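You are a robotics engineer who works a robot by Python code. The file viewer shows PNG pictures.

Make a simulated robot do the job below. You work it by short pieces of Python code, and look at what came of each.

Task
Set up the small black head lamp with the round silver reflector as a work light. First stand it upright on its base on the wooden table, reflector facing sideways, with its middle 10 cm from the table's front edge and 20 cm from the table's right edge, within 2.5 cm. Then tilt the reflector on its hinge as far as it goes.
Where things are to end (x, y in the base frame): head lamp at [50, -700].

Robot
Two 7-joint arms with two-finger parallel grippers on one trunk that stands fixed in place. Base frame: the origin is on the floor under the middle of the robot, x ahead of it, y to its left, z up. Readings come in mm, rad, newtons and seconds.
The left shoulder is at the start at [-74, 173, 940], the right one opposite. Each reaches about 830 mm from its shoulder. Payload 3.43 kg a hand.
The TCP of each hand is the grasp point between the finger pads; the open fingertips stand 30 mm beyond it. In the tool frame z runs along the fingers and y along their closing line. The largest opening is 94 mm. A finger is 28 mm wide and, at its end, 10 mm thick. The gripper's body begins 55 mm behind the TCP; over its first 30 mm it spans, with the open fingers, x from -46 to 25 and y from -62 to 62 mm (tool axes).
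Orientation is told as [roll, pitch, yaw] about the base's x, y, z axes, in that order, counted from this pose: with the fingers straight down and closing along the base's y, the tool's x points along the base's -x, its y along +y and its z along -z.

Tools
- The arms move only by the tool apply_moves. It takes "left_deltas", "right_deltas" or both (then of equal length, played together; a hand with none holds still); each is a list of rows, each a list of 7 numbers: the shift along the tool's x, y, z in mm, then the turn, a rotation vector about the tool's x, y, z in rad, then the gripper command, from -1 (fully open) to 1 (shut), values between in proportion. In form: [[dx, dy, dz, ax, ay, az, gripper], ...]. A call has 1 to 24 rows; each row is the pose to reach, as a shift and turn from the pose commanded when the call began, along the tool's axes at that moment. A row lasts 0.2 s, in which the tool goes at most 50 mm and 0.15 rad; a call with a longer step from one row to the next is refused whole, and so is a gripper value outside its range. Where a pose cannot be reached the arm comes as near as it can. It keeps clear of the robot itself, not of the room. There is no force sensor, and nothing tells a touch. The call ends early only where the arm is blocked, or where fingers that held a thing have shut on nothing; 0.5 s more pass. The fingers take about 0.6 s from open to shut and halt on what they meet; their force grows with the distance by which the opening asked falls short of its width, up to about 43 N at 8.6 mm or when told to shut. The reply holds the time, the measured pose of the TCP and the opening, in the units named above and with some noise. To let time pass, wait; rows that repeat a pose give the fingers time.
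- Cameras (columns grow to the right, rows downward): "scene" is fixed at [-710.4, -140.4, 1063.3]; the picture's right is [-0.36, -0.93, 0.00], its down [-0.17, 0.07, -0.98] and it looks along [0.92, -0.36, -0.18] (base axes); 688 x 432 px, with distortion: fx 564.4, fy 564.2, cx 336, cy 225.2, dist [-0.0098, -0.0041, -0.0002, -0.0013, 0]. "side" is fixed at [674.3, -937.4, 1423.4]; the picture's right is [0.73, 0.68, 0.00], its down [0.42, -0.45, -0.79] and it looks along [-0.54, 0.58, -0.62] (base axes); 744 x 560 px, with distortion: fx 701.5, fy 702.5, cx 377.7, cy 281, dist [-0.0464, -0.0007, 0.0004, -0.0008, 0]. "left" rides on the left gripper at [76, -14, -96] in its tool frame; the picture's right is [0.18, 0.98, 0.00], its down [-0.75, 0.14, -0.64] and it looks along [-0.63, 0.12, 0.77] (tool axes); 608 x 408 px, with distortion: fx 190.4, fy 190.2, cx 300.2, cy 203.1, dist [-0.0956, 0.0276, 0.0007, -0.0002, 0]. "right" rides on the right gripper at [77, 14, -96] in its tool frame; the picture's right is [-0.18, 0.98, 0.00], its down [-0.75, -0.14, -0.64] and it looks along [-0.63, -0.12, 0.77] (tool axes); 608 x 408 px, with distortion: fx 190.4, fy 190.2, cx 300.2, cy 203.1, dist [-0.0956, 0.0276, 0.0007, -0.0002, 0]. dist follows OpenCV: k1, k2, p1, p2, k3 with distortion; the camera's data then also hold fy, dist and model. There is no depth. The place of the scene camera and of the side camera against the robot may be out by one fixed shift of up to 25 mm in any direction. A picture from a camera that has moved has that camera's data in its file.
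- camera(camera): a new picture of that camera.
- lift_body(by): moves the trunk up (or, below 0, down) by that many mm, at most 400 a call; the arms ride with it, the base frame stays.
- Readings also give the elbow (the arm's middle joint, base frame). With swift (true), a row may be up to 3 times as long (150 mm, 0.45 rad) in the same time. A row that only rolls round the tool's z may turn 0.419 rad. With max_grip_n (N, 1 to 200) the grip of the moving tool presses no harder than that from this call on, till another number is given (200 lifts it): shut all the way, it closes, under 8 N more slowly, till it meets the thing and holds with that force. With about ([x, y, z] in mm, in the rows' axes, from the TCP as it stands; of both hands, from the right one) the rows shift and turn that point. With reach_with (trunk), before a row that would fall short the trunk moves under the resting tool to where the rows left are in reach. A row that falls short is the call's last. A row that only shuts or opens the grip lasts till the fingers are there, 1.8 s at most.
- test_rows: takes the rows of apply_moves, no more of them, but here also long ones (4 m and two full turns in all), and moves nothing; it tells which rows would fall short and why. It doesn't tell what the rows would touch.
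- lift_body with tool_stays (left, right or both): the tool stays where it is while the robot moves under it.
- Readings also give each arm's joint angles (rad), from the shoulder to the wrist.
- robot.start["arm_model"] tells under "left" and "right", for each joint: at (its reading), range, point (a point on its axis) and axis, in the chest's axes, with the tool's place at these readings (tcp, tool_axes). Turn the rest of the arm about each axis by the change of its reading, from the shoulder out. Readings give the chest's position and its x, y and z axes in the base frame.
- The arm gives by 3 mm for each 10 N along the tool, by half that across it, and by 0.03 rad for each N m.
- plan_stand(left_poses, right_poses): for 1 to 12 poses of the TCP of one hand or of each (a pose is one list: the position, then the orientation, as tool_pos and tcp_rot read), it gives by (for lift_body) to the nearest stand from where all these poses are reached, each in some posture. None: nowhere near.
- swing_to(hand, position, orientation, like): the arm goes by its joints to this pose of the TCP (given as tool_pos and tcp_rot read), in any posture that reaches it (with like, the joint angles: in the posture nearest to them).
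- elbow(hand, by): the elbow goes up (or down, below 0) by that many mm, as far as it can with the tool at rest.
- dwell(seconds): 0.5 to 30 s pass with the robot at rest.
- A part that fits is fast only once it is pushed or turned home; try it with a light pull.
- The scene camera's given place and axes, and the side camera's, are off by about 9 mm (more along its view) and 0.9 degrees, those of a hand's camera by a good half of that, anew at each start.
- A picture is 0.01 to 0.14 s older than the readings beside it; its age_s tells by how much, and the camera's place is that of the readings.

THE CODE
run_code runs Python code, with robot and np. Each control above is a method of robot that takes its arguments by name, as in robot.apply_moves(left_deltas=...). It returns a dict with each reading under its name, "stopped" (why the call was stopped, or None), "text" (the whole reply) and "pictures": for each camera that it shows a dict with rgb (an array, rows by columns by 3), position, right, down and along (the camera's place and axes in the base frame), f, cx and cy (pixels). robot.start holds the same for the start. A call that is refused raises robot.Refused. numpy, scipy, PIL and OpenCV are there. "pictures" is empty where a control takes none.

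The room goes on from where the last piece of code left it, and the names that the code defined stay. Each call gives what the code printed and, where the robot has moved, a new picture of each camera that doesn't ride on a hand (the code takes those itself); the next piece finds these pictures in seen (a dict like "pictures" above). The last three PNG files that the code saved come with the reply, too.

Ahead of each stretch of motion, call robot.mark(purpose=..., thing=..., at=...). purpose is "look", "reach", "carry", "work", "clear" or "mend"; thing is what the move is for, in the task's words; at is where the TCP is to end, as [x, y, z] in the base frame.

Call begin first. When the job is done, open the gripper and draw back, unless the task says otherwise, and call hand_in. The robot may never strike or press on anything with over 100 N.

Request:
begin()

```text
The code runs in /workdir/runs/start0.
time: 0.0
left_tool_pos: [359.9, -45.6, 1046.9]
left_tcp_rot: [-0.002, 0.0, -0.001]
left_width: 93.7
left_joint angles: [-0.799, 0.578, -0.119, 0.998, -0.318, 1.651, 0.651]
left_elbow: [120.1, 125.1, 1195.9]
right_tool_pos: [42.4, -526.9, 1027.1]
right_tcp_rot: [0.0, 0.001, -0.001]
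right_width: 94.1
right_joint angles: [0.895, -0.284, -0.276, 1.655, -0.044, 1.37, -1.208]
right_elbow: [-63.7, -245.6, 1255.6]
trunk travel left (down, up): [-218.0, 117.0]
chest position: [-103.2, 0.6, 946.2]
chest axes: [[0.9842, -0.0004, -0.1769], [0.0004, 1.0, 0.0], [0.1769, -0.0001, 0.9842]]
at 0 s; pictures: scene, side
```

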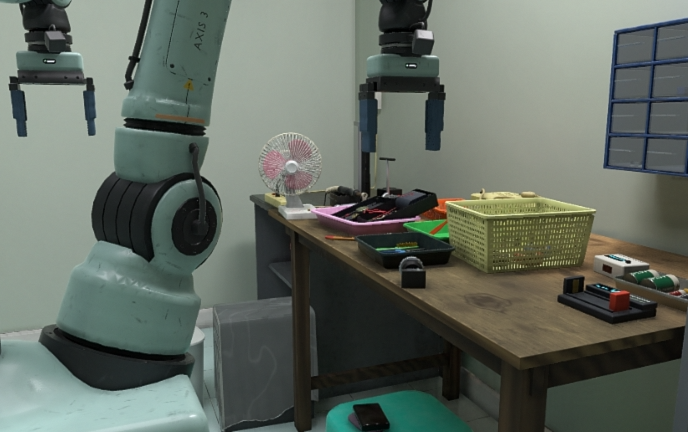

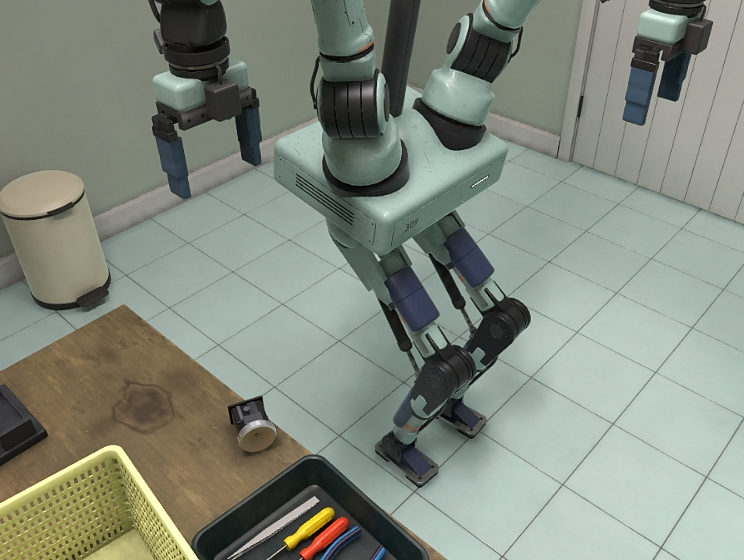

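```python
import cv2, json
from PIL import Image
print(robot.start.keys())
print(json.dumps(robot.start['arm_model'],default=lambda o:np.array(o).tolist()))
P={}
for c in ['scene','side','right']:
    r=robot.camera(camera=c)
    P[c]=r['pictures'][c]
    print(c,{k:v for k,v in P[c].items() if k!='rgb'})
def crop(p,box,s,name):
    im=Image.fromarray(np.asarray(p['rgb']).astype(np.uint8)).crop(box)
    im=im.resize((int(im.width*s),int(im.height*s)),Image.BICUBIC); im.save(name)
crop(P['scene'],(380,240,450,300),12,'a.png')
crop(P['side'],(210,380,300,470),10,'b.png')
crop(P['right'],(0,0,608,408),2,'c.png')
```

```text
dict_keys(['stopped', 'text', 'time', 'left_tool_pos', 'left_tcp_rot', 'left_width', 'left_joint angles', 'left_elbow', 'right_tool_pos', 'right_tcp_rot', 'right_width', 'right_joint angles', 'right_elbow', 'trunk travel left (down, up)', 'chest position', 'chest axes', 'pictures', 'arm_model'])
{"left": {"at": [-0.79901, 0.57683, -0.11921, 0.99833, -0.31782, 1.65143, 0.65136], "range": [[-2.25147, 2.25147], [-1.46608, 2.05949], [-2.56563, 2.56563], [0.03491, 2.56563], [-2.86234, 2.86234], [-2.00713, 2.00713], [-3.00197, 3.00197]], "point": [[30.0, 119.2, -148.5], [30.0, 173.4, 0.0], [66.8, 165.7, 89.1], [176.3, 124.0, 285.3], [247.7, 76.9, 340.0], [402.6, -45.5, 384.5], [415.0, -45.5, 315.6]], "axis": [[0.0, 0.3429, 0.9394], [0.7167, 0.6551, -0.2391], [-0.3804, 0.0797, -0.9214], [0.642, 0.7399, -0.201], [-0.7656, 0.6047, -0.2195], [0.5971, 0.7949, 0.1074], [-0.1769, 0.0, 0.9842]], "slides": [false, false, false, false, false, false, false], "tcp": [438.9, -45.5, 182.7], "tool_axes": [[-0.9842, 0.0005, -0.1769], [0.0005, 1.0, 0.0001], [0.1769, 0.0, -0.9842]]}, "right": {"at": [0.89535, -0.28362, -0.27663, 1.65492, -0.04363, 1.37008, -1.20777], "range":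 [[-2.25147, 2.25147], [-1.46608, 2.05949], [-2.56563, 2.56563], [0.03491, 2.56563], [-2.86234, 2.86234], [-2.00713, 2.00713], [-3.00197, 3.00197]], "point": [[30.0, -119.2, -148.5], [30.0, -173.4, 0.0], [13.1, -185.4, 94.5], [-13.5, -246.4, 313.0], [17.4, -340.8, 334.6], [93.9, -526.2, 307.3], [106.2, -526.2, 238.4]], "axis": [[0.0, 0.3429, -0.9394], [0.7804, 0.5874, 0.2144], [-0.175, -0.1241, 0.9767], [0.9147, 0.3467, 0.2079], [0.3778, -0.916, -0.1347], [0.9201, 0.3552, 0.1654], [0.1769, 0.0001, -0.9842]], "slides": [false, false, false, false, false, false, false], "tcp": [130.1, -526.2, 105.6], "tool_axes": [[-0.9842, -0.0001, -0.1769], [-0.0001, 1.0, 0.0001], [0.1769, 0.0001, -0.9842]]}}
scene {'position': array([-710.4, -140.4, 1063.3]), 'right': array([-0.3639, -0.9314,  0.    ]), 'down': array([-0.1718,  0.0671, -0.9828]), 'along': array([ 0.9155, -0.3577, -0.1844]), 'f': 564.4, 'cx': 336.0, 'cy': 225.2, 'fy': 564.2, 'dist': array([-0.0098, -0.0041, -0.0002, -0.0013,  0.    ]), 'model': 'radial', 'age_s': 0.051}
side {'position': array([ 674.3, -937.4, 1423.4]), 'right': array([0.7336, 0.6796, 0.    ]), 'down': array([ 0.4187, -0.452 , -0.7876]), 'along': array([-0.5352,  0.5778, -0.6161]), 'f': 701.5, 'cx': 377.7, 'cy': 281.0, 'fy': 702.5, 'dist': array([-0.0464, -0.0007,  0.0004, -0.0008,  0.    ]), 'model': 'radial', 'age_s': 0.026}
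right {'position': array([ -34.6, -511.9, 1122.6]), 'right': array([ 1.840e-01,  9.829e-01, -9.000e-04]), 'down': array([ 0.7539, -0.1406,  0.6417]), 'along': array([ 0.6306, -0.1187, -0.7669]), 'f': 190.4, 'cx': 300.2, 'cy': 203.1, 'fy': 190.2, 'dist': array([-0.0956,  0.0276,  0.0007, -0.0002,  0.    ]), 'model': 'radial', 'age_s': 0.022}
at 0 s; pictures: a.png, b.png, c.png
```

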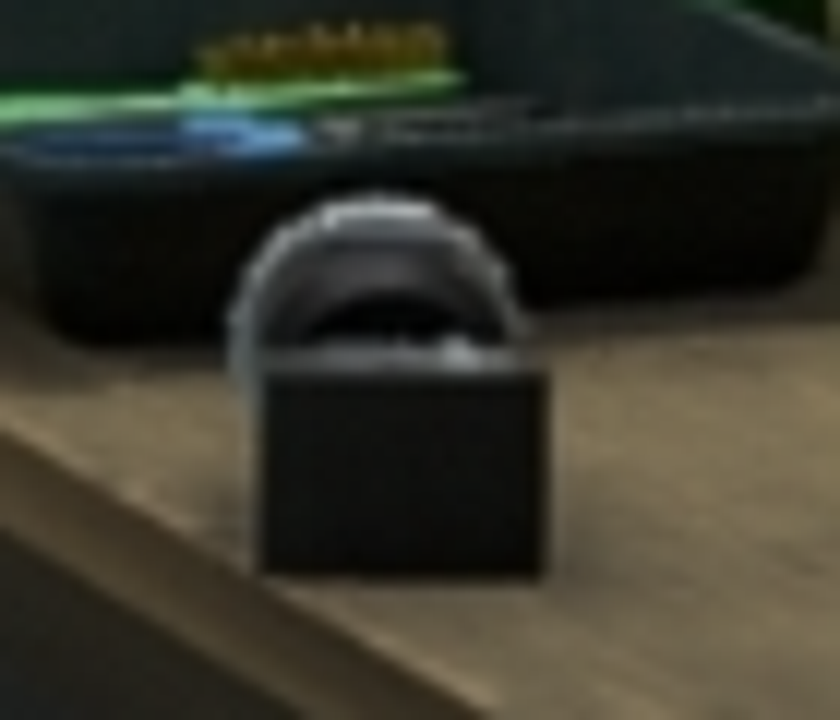

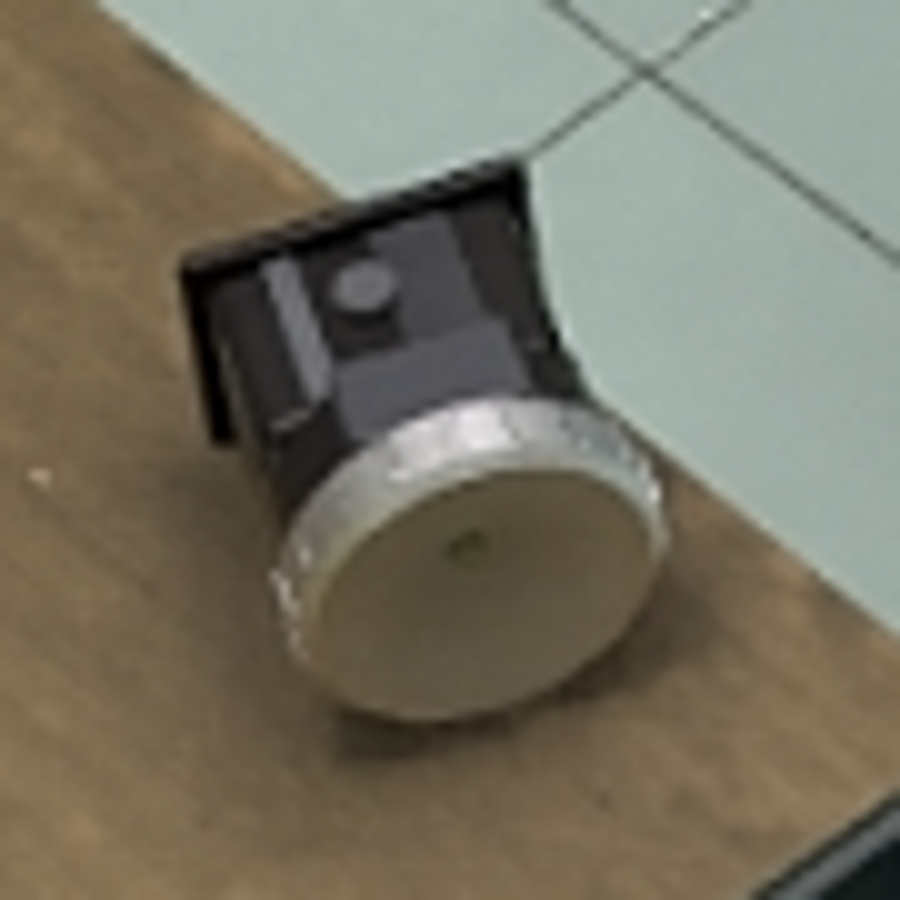

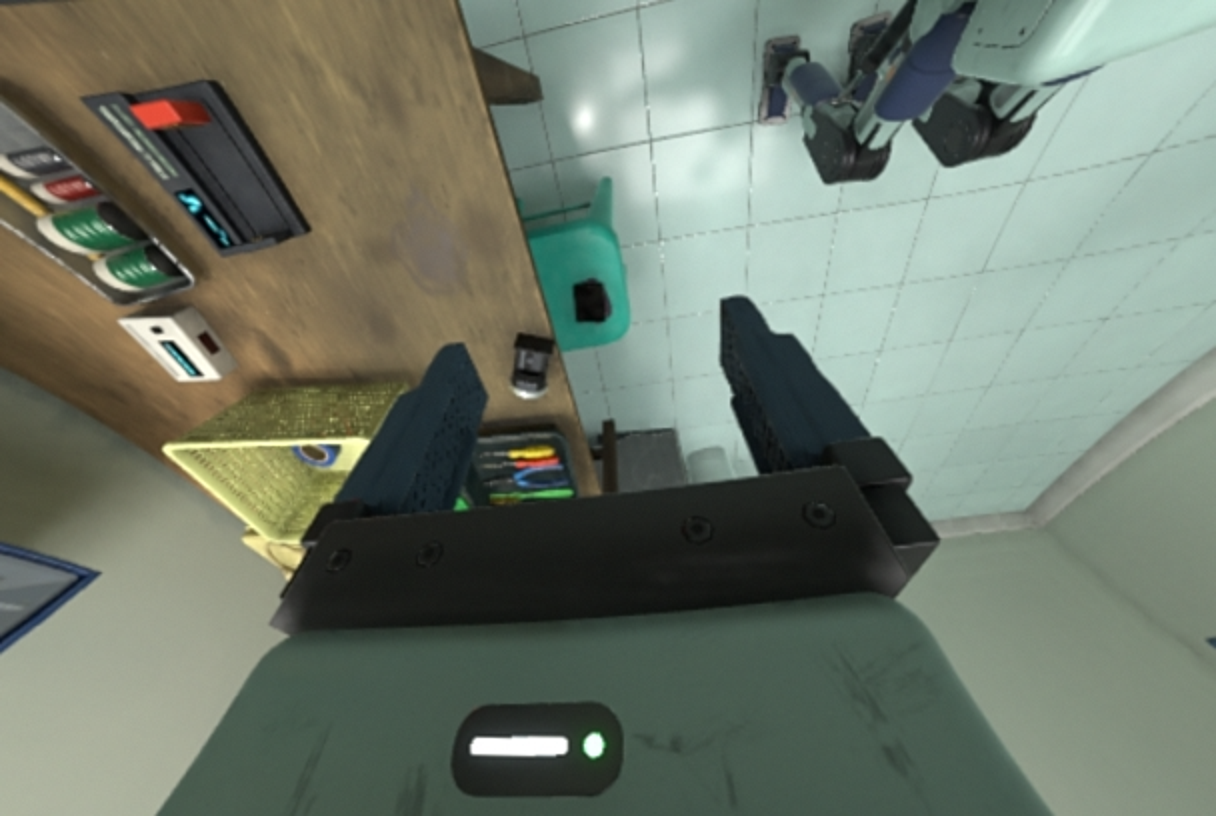

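```python
def K(p): return np.array([[p['f'],0,p['cx']],[0,p['fy'],p['cy']],[0,0,1.]])
def Rm(p):
    R=np.array([p['right'],p['down'],p['along']],float); u,s,vt=np.linalg.svd(R); return u@vt
def ray(p,u,v):
    n=cv2.undistortPointsIter(np.array([[[u,v]]],float),K(p),np.array(p['dist'],float),None,None,(3,100,1e-9))[0,0]
    d=Rm(p).T@np.array([n[0],n[1],1]); return np.array(p['position'],float),d/np.linalg.norm(d)
def proj(p,X):
    X=np.atleast_2d(np.array(X,float)); Xc=(X-p['position'])@Rm(p).T
    return cv2.projectPoints(Xc,np.zeros(3),np.zeros(3),K(p),np.array(p['dist'],float))[0][:,0]
def tri(*obs):
    A=np.zeros((3,3));b=np.zeros(3);rs=[]
    for p,u,v in obs:
        o,d=ray(p,u,v);M=np.eye(3)-np.outer(d,d);A+=M;b+=M@o;rs.append((o,M))
    X=np.linalg.solve(A,b);return X.round(1),[round(np.linalg.norm(M@(X-o)),1) for o,M in rs]
def onz(p,u,v,z):
    o,d=ray(p,u,v);return (o+d*(z-o[2])/d[2]).round(1)
sc,sd,rh=P['scene'],P['side'],P['right']
print('corner',tri((sc,520,359),(sd,124,304.5)))
# plate top corners
print(tri((sc,380+548/12-.5,240+372/12-.5),(sd,210+18.2-.5,380+26.2-.5)))
print(tri((sc,380+262/12-.5,240+370/12-.5),(sd,210+52-.5,380+15.7-.5)))
print('bottom',tri((sc,380+545/12-.5,240+578/12-.5),(sd,210+21.3-.5,380+44-.5)))
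print('ring top',tri((sc,380+380/12-.5,240+200/12-.5),(sd,210+47-.5,380+44-.5)))
crop(rh,(240,150,300,215),14,'c.png')
crop(sc,(230,130,688,432),3,'a.png')
crop(sd,(0,280,450,560),3,'b.png')
```

```text
corner (array([-151.1, -612.2,  753.9]), [np.float64(5.3), np.float64(5.3)])
(array([ 157.1, -648.4,  793.3]), [np.float64(4.6), np.float64(4.6)])
(array([ 174.3, -609.7,  793.4]), [np.float64(3.9), np.float64(3.9)])
bottom (array([ 156.5, -648.7,  761. ]), [np.float64(4.6), np.float64(4.6)])
ring top (array([ 213.9, -649.8,  807.3]), [np.float64(5.2), np.float64(5.2)])
at 0 s; pictures: c.png, a.png, b.png
```

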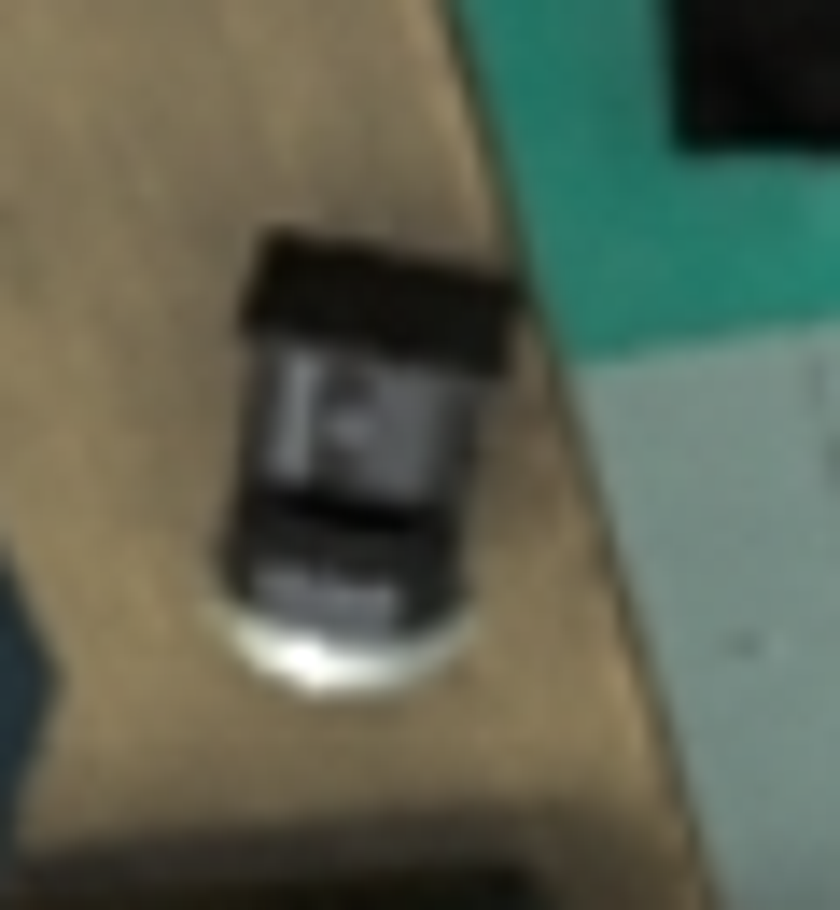

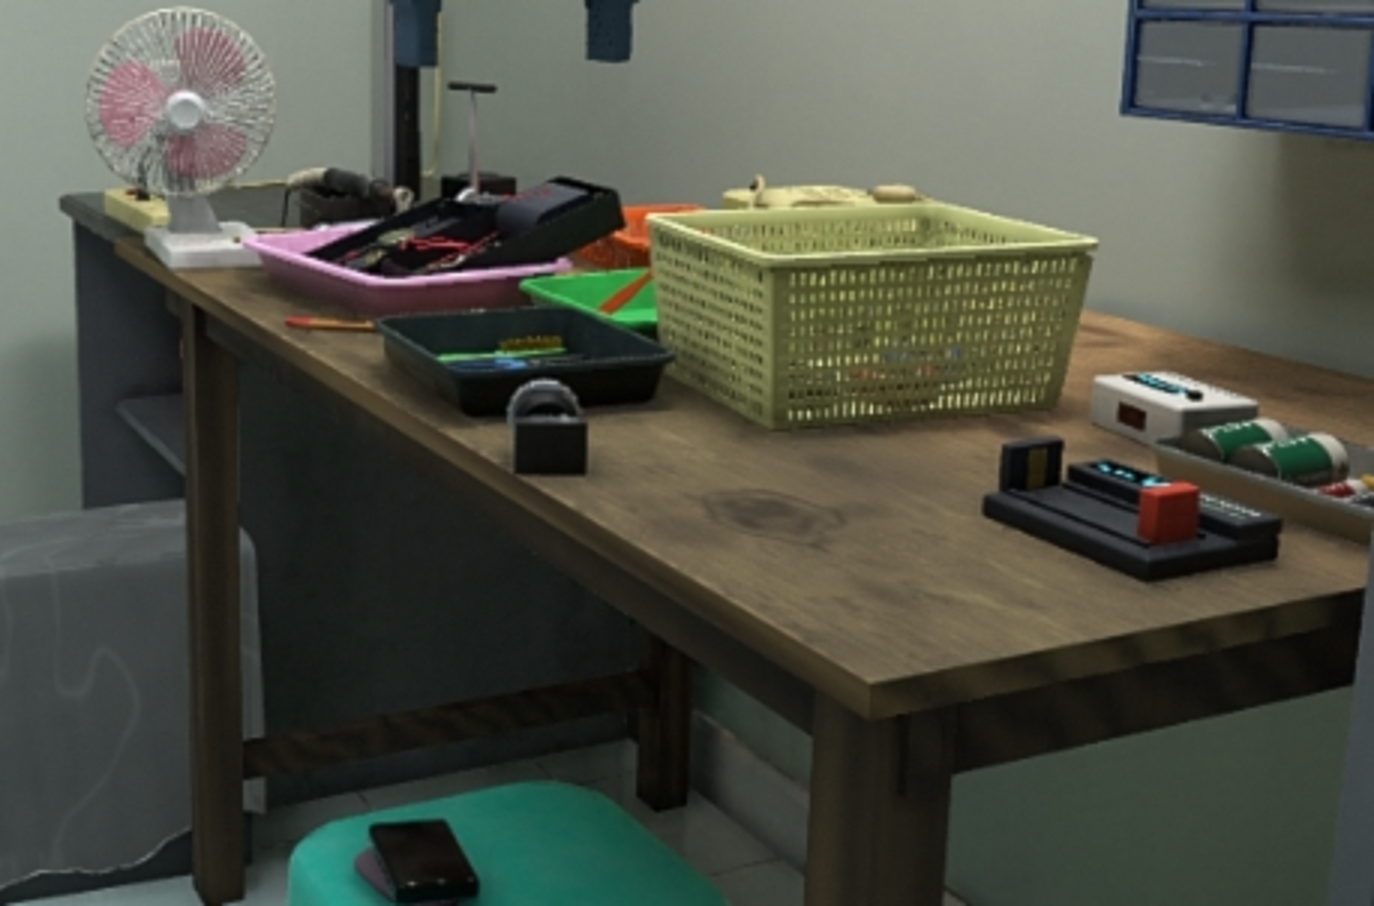

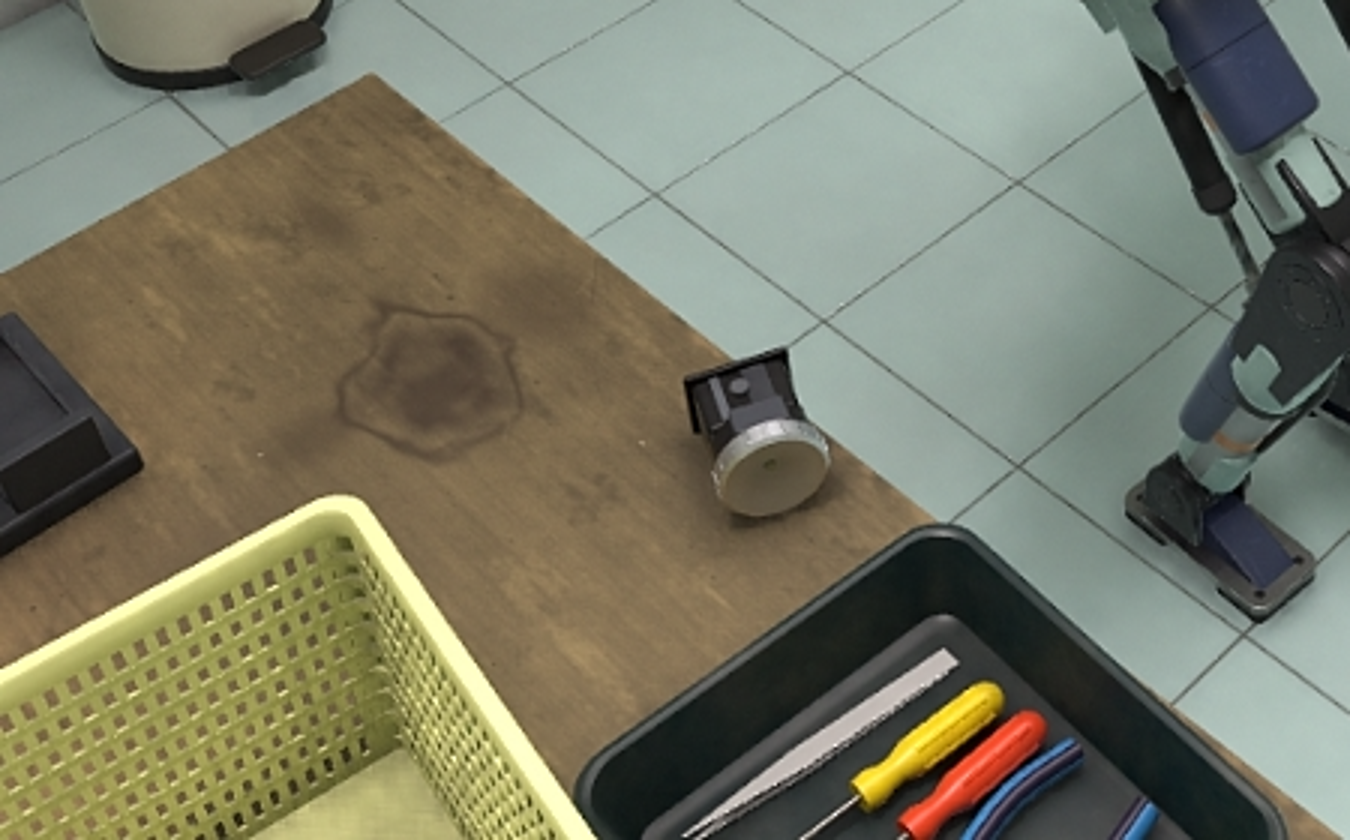

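```python
def avg(c,n=8):
    ps=[robot.camera(camera=c)['pictures'][c] for _ in range(n)]
    p=dict(ps[-1]); p['rgb']=np.mean([np.asarray(q['rgb'],float) for q in ps],0)
    for k in ['position','right','down','along']: p[k]=np.mean([q[k] for q in ps],0)
    return p
def crop(p,box,s,name,g=1.0,pts=None):
    a=np.asarray(p['rgb'],np.float32)[box[1]:box[3],box[0]:box[2]]/255
    a=cv2.resize(a**g,None,fx=s,fy=s,interpolation=cv2.INTER_LANCZOS4)
    a=np.ascontiguousarray((a.clip(0,1)*255).astype(np.uint8))
    if pts is not None:
        for u,v in proj(p,pts):
            cv2.circle(a,(int((u-box[0]+.5)*s),int((v-box[1]+.5)*s)),2,(255,0,0),-1)
    Image.fromarray(a).save(name)
sc,sd,rh=avg('scene'),avg('side'),avg('right')
crop(sc,(385,245,440,300),16,'a.png',.55)
crop(sd,(220,388,290,462),14,'b.png',.55)
crop(rh,(245,158,290,208),18,'c.png',.55)
for z in (745,750,755,760):
    print(z,'side',onz(sd,124,304,z),onz(sd,310,453.5,z),'scene',onz(sc,520,357,z),'hand',onz(rh,230,0,z),onz(rh,278,170,z),onz(rh,298,240,z))
```

```text
745 side [-158.6 -603.6  745. ] [ 253.  -601.8  745. ] scene [-129.9 -636.8  745. ] hand [-114.9 -599.1  745. ] [ 170.4 -601.8  745. ] [ 421.3 -604.5  745. ]
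750 side [-152.4 -606.1  750. ] [ 256.1 -604.2  750. ] scene [-139. -629.  750.] hand [-113.8 -597.9  750. ] [ 167.7 -600.6  750. ] [ 415.3 -603.3  750. ]
755 side [-146.3 -608.5  755. ] [ 259.2 -606.7  755. ] scene [-148.2 -621.2  755. ] hand [-112.8 -596.8  755. ] [ 165.  -599.4  755. ] [ 409.3 -602.1  755. ]
760 side [-140.1 -611.   760. ] [ 262.3 -609.2  760. ] scene [-157.3 -613.4  760. ] hand [-111.7 -595.6  760. ] [ 162.3 -598.2  760. ] [ 403.2 -600.8  760. ]
at 0 s; pictures: a.png, b.png, c.png
```

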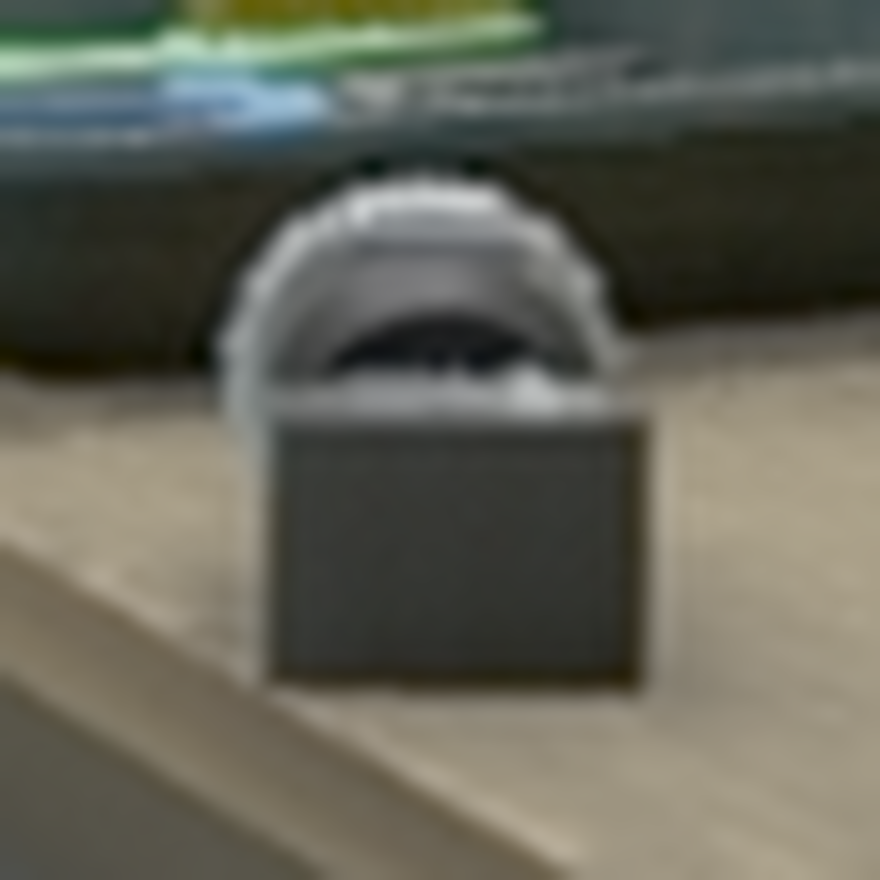

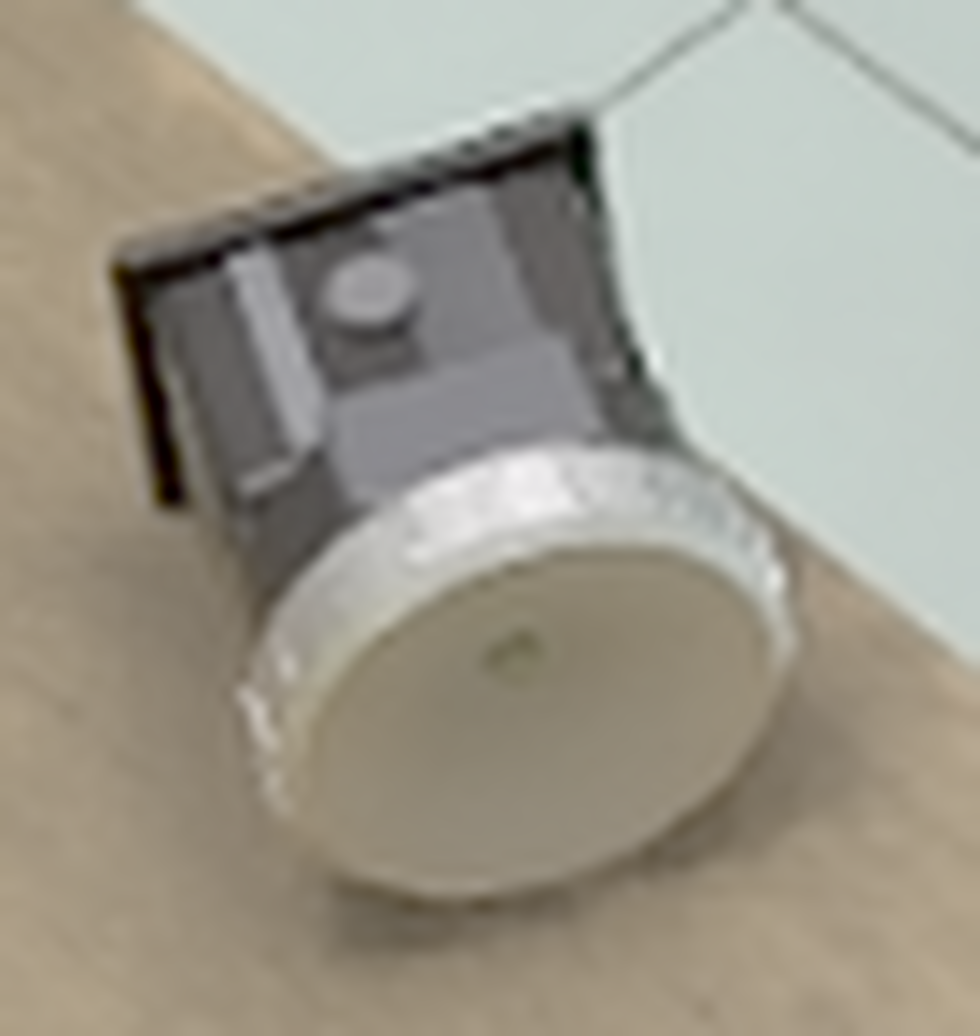

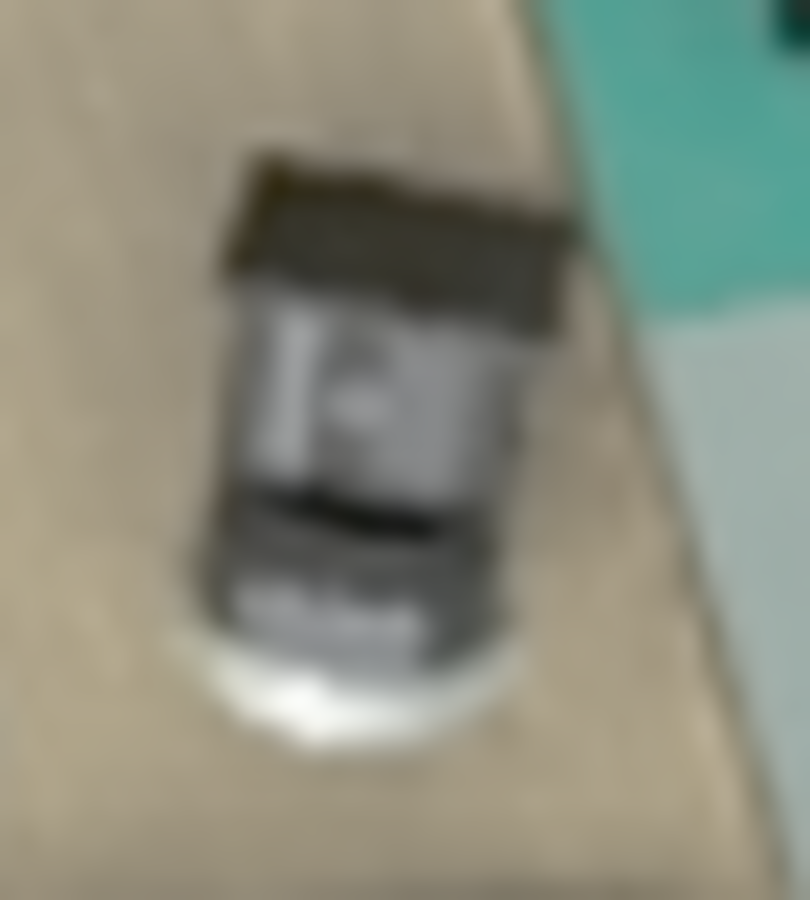

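```python
from scipy.spatial.transform import Rotation as Ro, Slerp
R0=np.diag([-1.,1,-1])
def Rt(rpy): return Ro.from_euler('xyz',rpy).as_matrix()@R0
def Rd(pitch,yaw): return Rt([0,np.radians(pitch),np.radians(yaw)])
cmd={'p':np.array(robot.start['right_tool_pos'],float),'R':Rt([0,0,0]),'g':-1.}
def gw(w): return float(np.clip(1-2*w/94,-1,1))
def rows(poses):
    return [[*map(float,cmd['R'].T@(p-cmd['p'])),*map(float,Ro.from_matrix(cmd['R'].T@R).as_rotvec()),float(g)] for p,R,g in poses]
def play(poses,**kw):
    global last
    r=robot.apply_moves(right_deltas=rows(poses),**kw); last=r
    cmd['p'],cmd['R'],cmd['g']=np.array(poses[-1][0],float),poses[-1][1],poses[-1][2]
    print('stopped',r['stopped'],'t',r['time'],'pos',r['right_tool_pos'],'cmd',cmd['p'].round(1),'rot',np.degrees(r['right_tcp_rot']).round(2),'w',r['right_width'],'q',r['right_joint angles'])
    if r['stopped']: print(r['text'])
    return r
def curve(ctrl,R1,g1,n,rend=1.0):
    C=[cmd['p']]+[np.array(c,float) for c in ctrl]; sl=Slerp([0,1],Ro.from_matrix([cmd['R'],R1])); out=[]
    for i in range(1,n+1):
        s=.5-.5*np.cos(np.pi*i/n); Q=list(C)
        while len(Q)>1: Q=[a*(1-s)+b*s for a,b in zip(Q[:-1],Q[1:])]
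        sr=.5-.5*np.cos(np.pi*min(1,i/n/rend))
        out.append((Q[0],sl(sr).as_matrix(),cmd['g']+(g1-cmd['g'])*sr))
    return out
print(robot.plan_stand(right_poses=[[178,-636,790,0,0,-.42],[35,-700,790,0,0,0],[85,-700,790,0,.6,0],[50,-700,810,0,-.4,0]])['text'])
ps=curve([[165,-585,885]],Rd(0,-24),-1,8)
print(robot.test_rows(right_deltas=rows(ps+[(np.array([178,-636,790.]),Rd(0,-24),-1),(np.array([35,-700,790.]),Rd(0,0),-1),(np.array([85,-700,790.]),Rd(35,0),-1),(np.array([50,-700,810.]),Rd(-25,0),-1)]))['text'])
```

```text
by: 100.0
every row is in reach
at 0 s; pictures: scene, side
```

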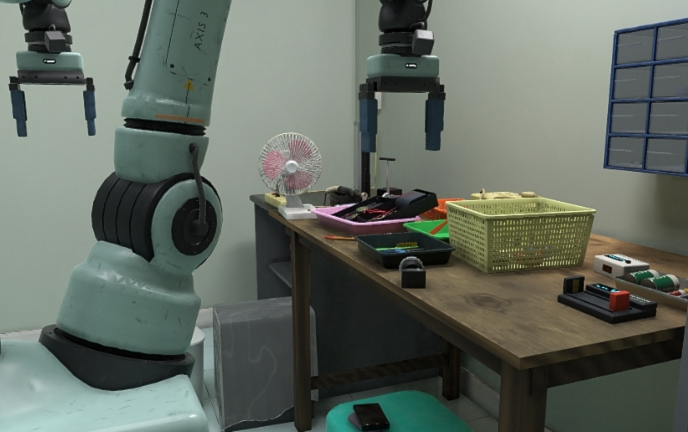

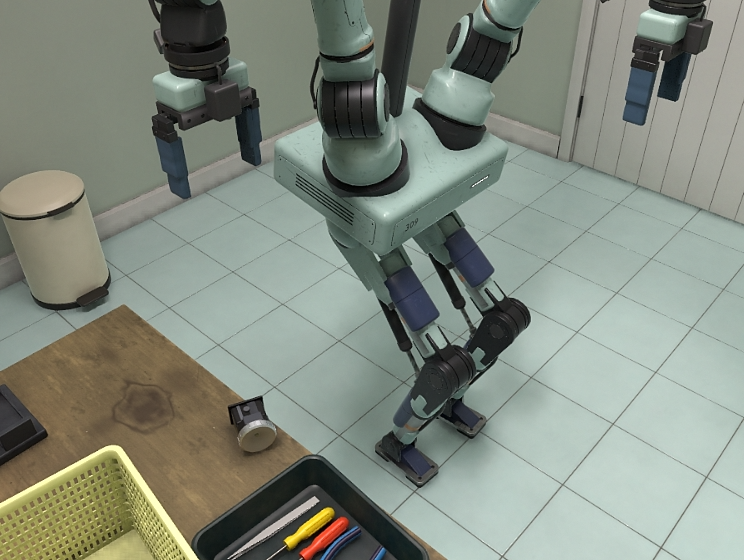

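```python
robot.mark(purpose='reach',thing='head lamp',at=[178,-636,790])
r=play(curve([[165,-592,875]],Rd(0,-24),gw(72),8))
h1=avg('right');s1=avg('side');c1=avg('scene');r1=r
print(proj(h1,[[190,-640,780]]))
u,v=proj(h1,[[190,-640,780]])[0].astype(int)
crop(h1,(u-45,v-45,u+45,v+45),12,'a.png',.55)
crop(h1,(0,0,608,408),2,'b.png',.8)
```

```text
stopped None t 2.1 pos [165.6, -591.6, 874.5] cmd [ 165. -592.  875.] rot [  0.06   0.23 -23.66] w 72.2 q [0.833, 0.187, -0.202, 1.499, 0.014, 1.073, -0.646]
[[278.73831668 182.06140199]]
at 2 s; pictures: scene, side, a.png, b.png
```

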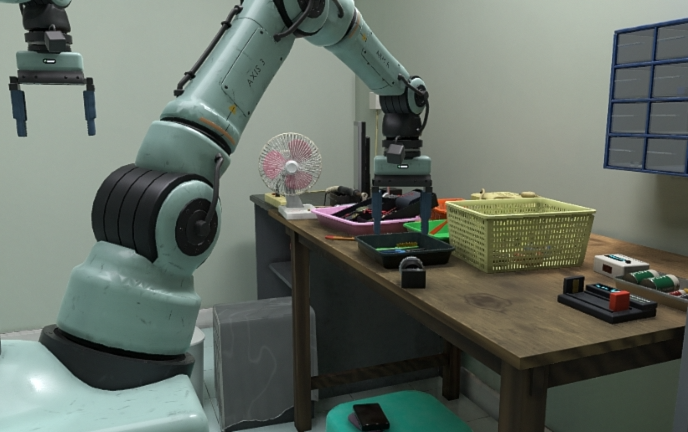

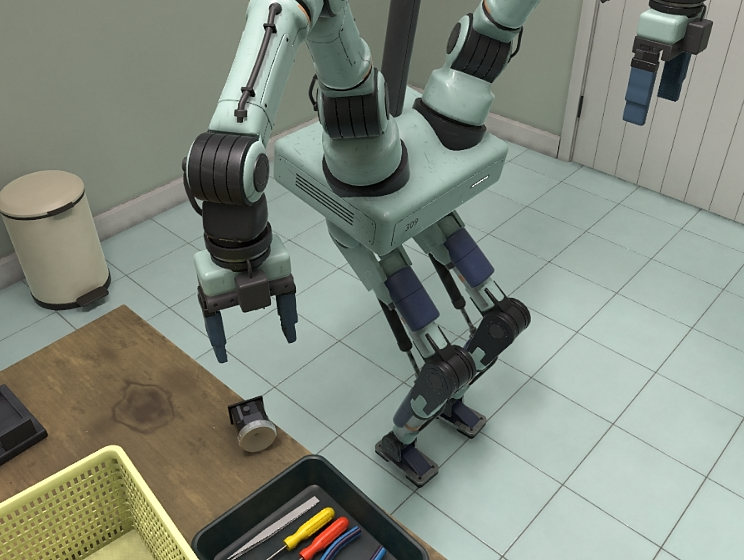

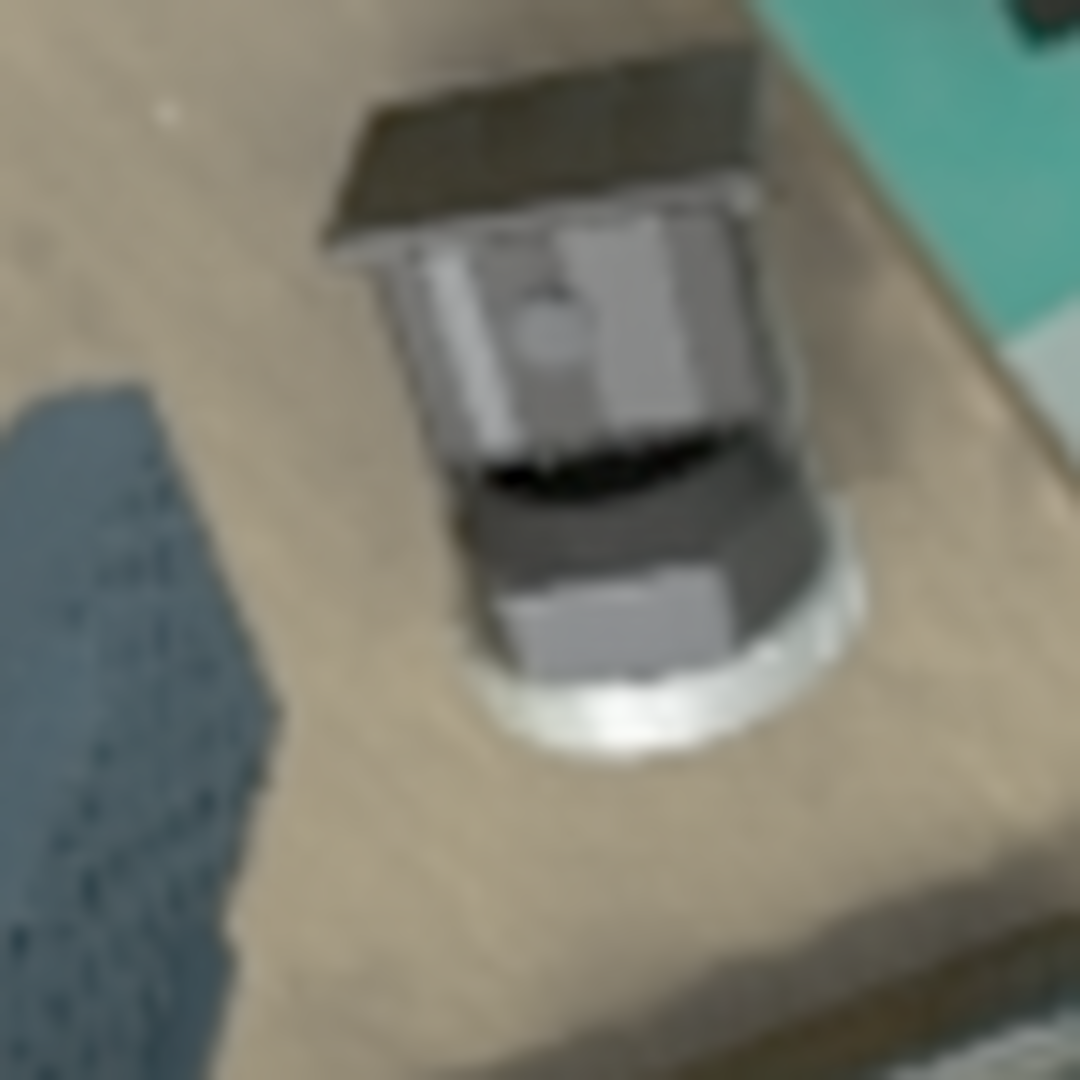

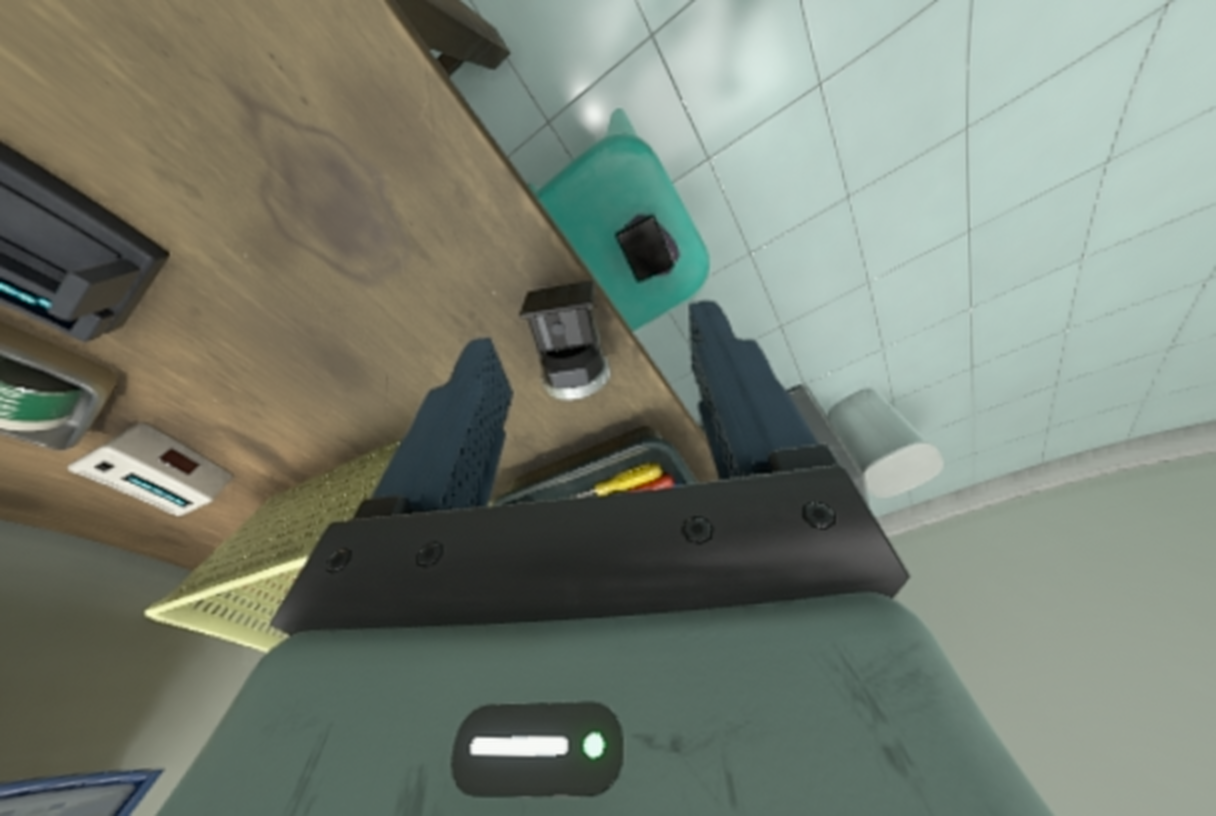

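```python
crop(h1,(200,130,400,260),6,'a.png',.6)
crop(rh,(200,130,400,260),6,'b.png',.6)
crop(s1,(185,285,325,465),6,'c.png',.6)
```

```text
at 2 s; pictures: a.png, b.png, c.png
```

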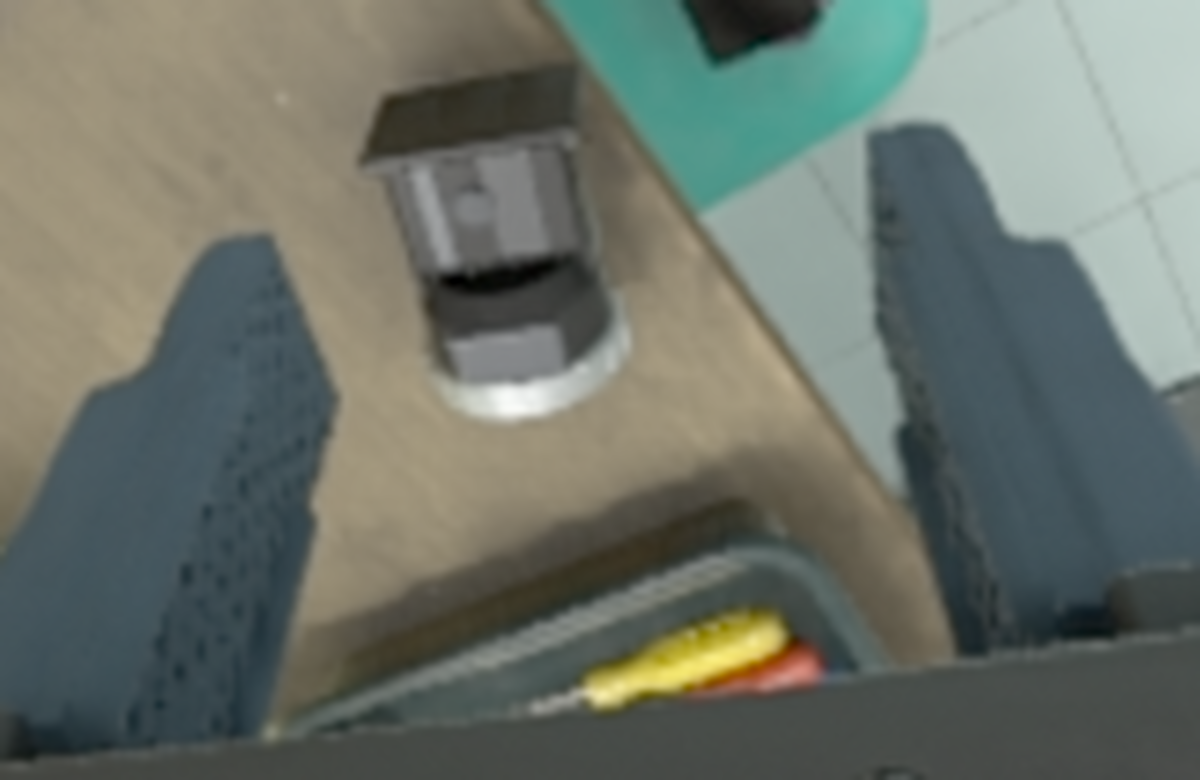

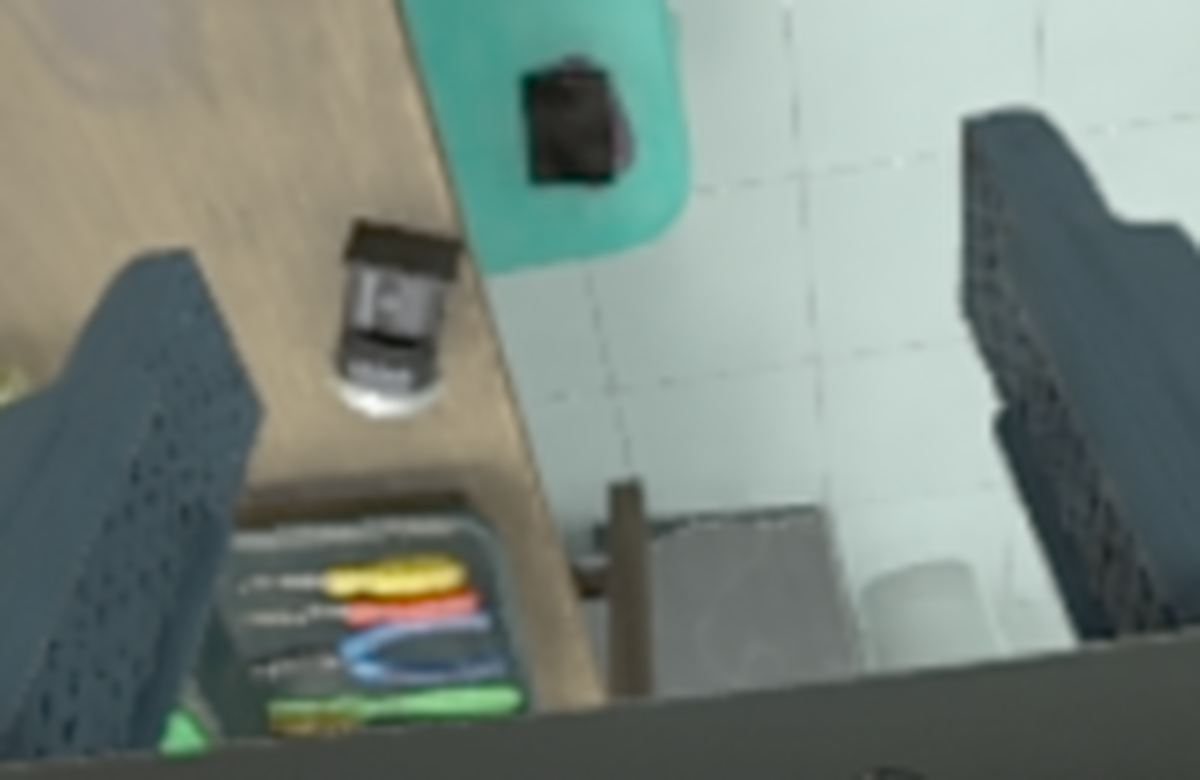

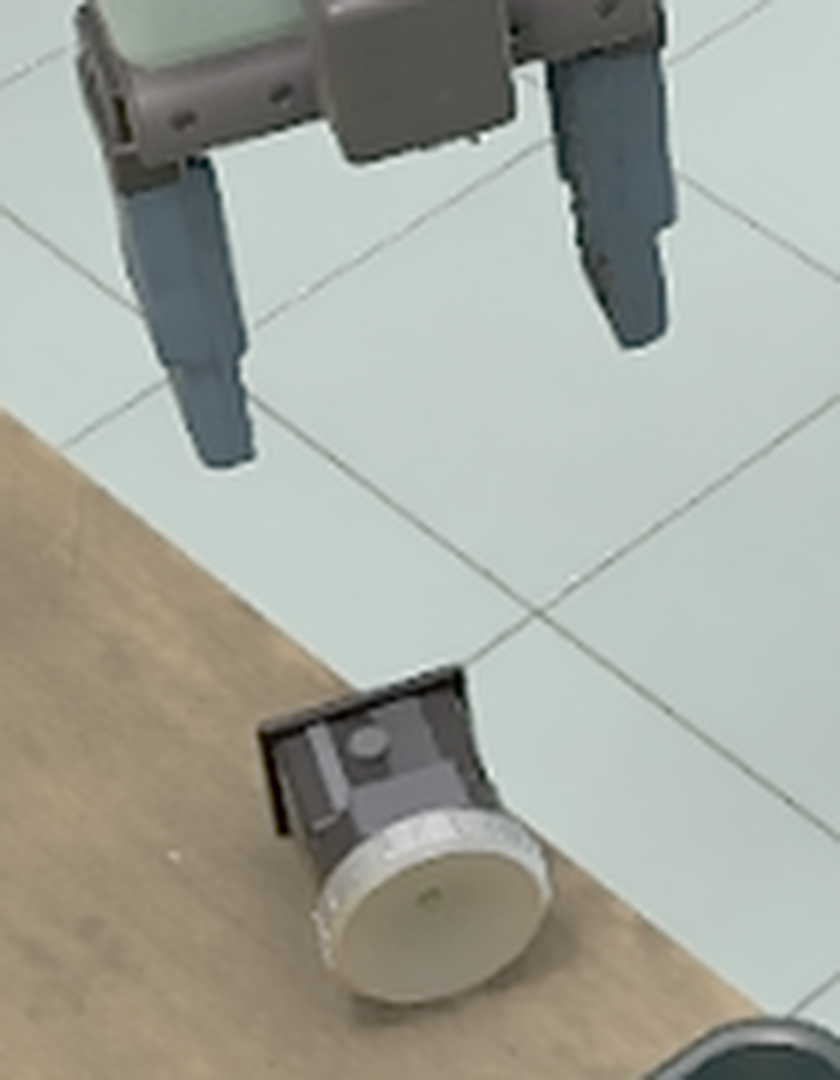

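```python
crop(c1,(360,165,450,295),8,'a.png',.6)
crop(sc,(345,70,460,165),8,'b.png',.6)
crop(sd,(140,90,280,210),7,'c.png',.6)
```

```text
at 2 s; pictures: a.png, b.png, c.png
```

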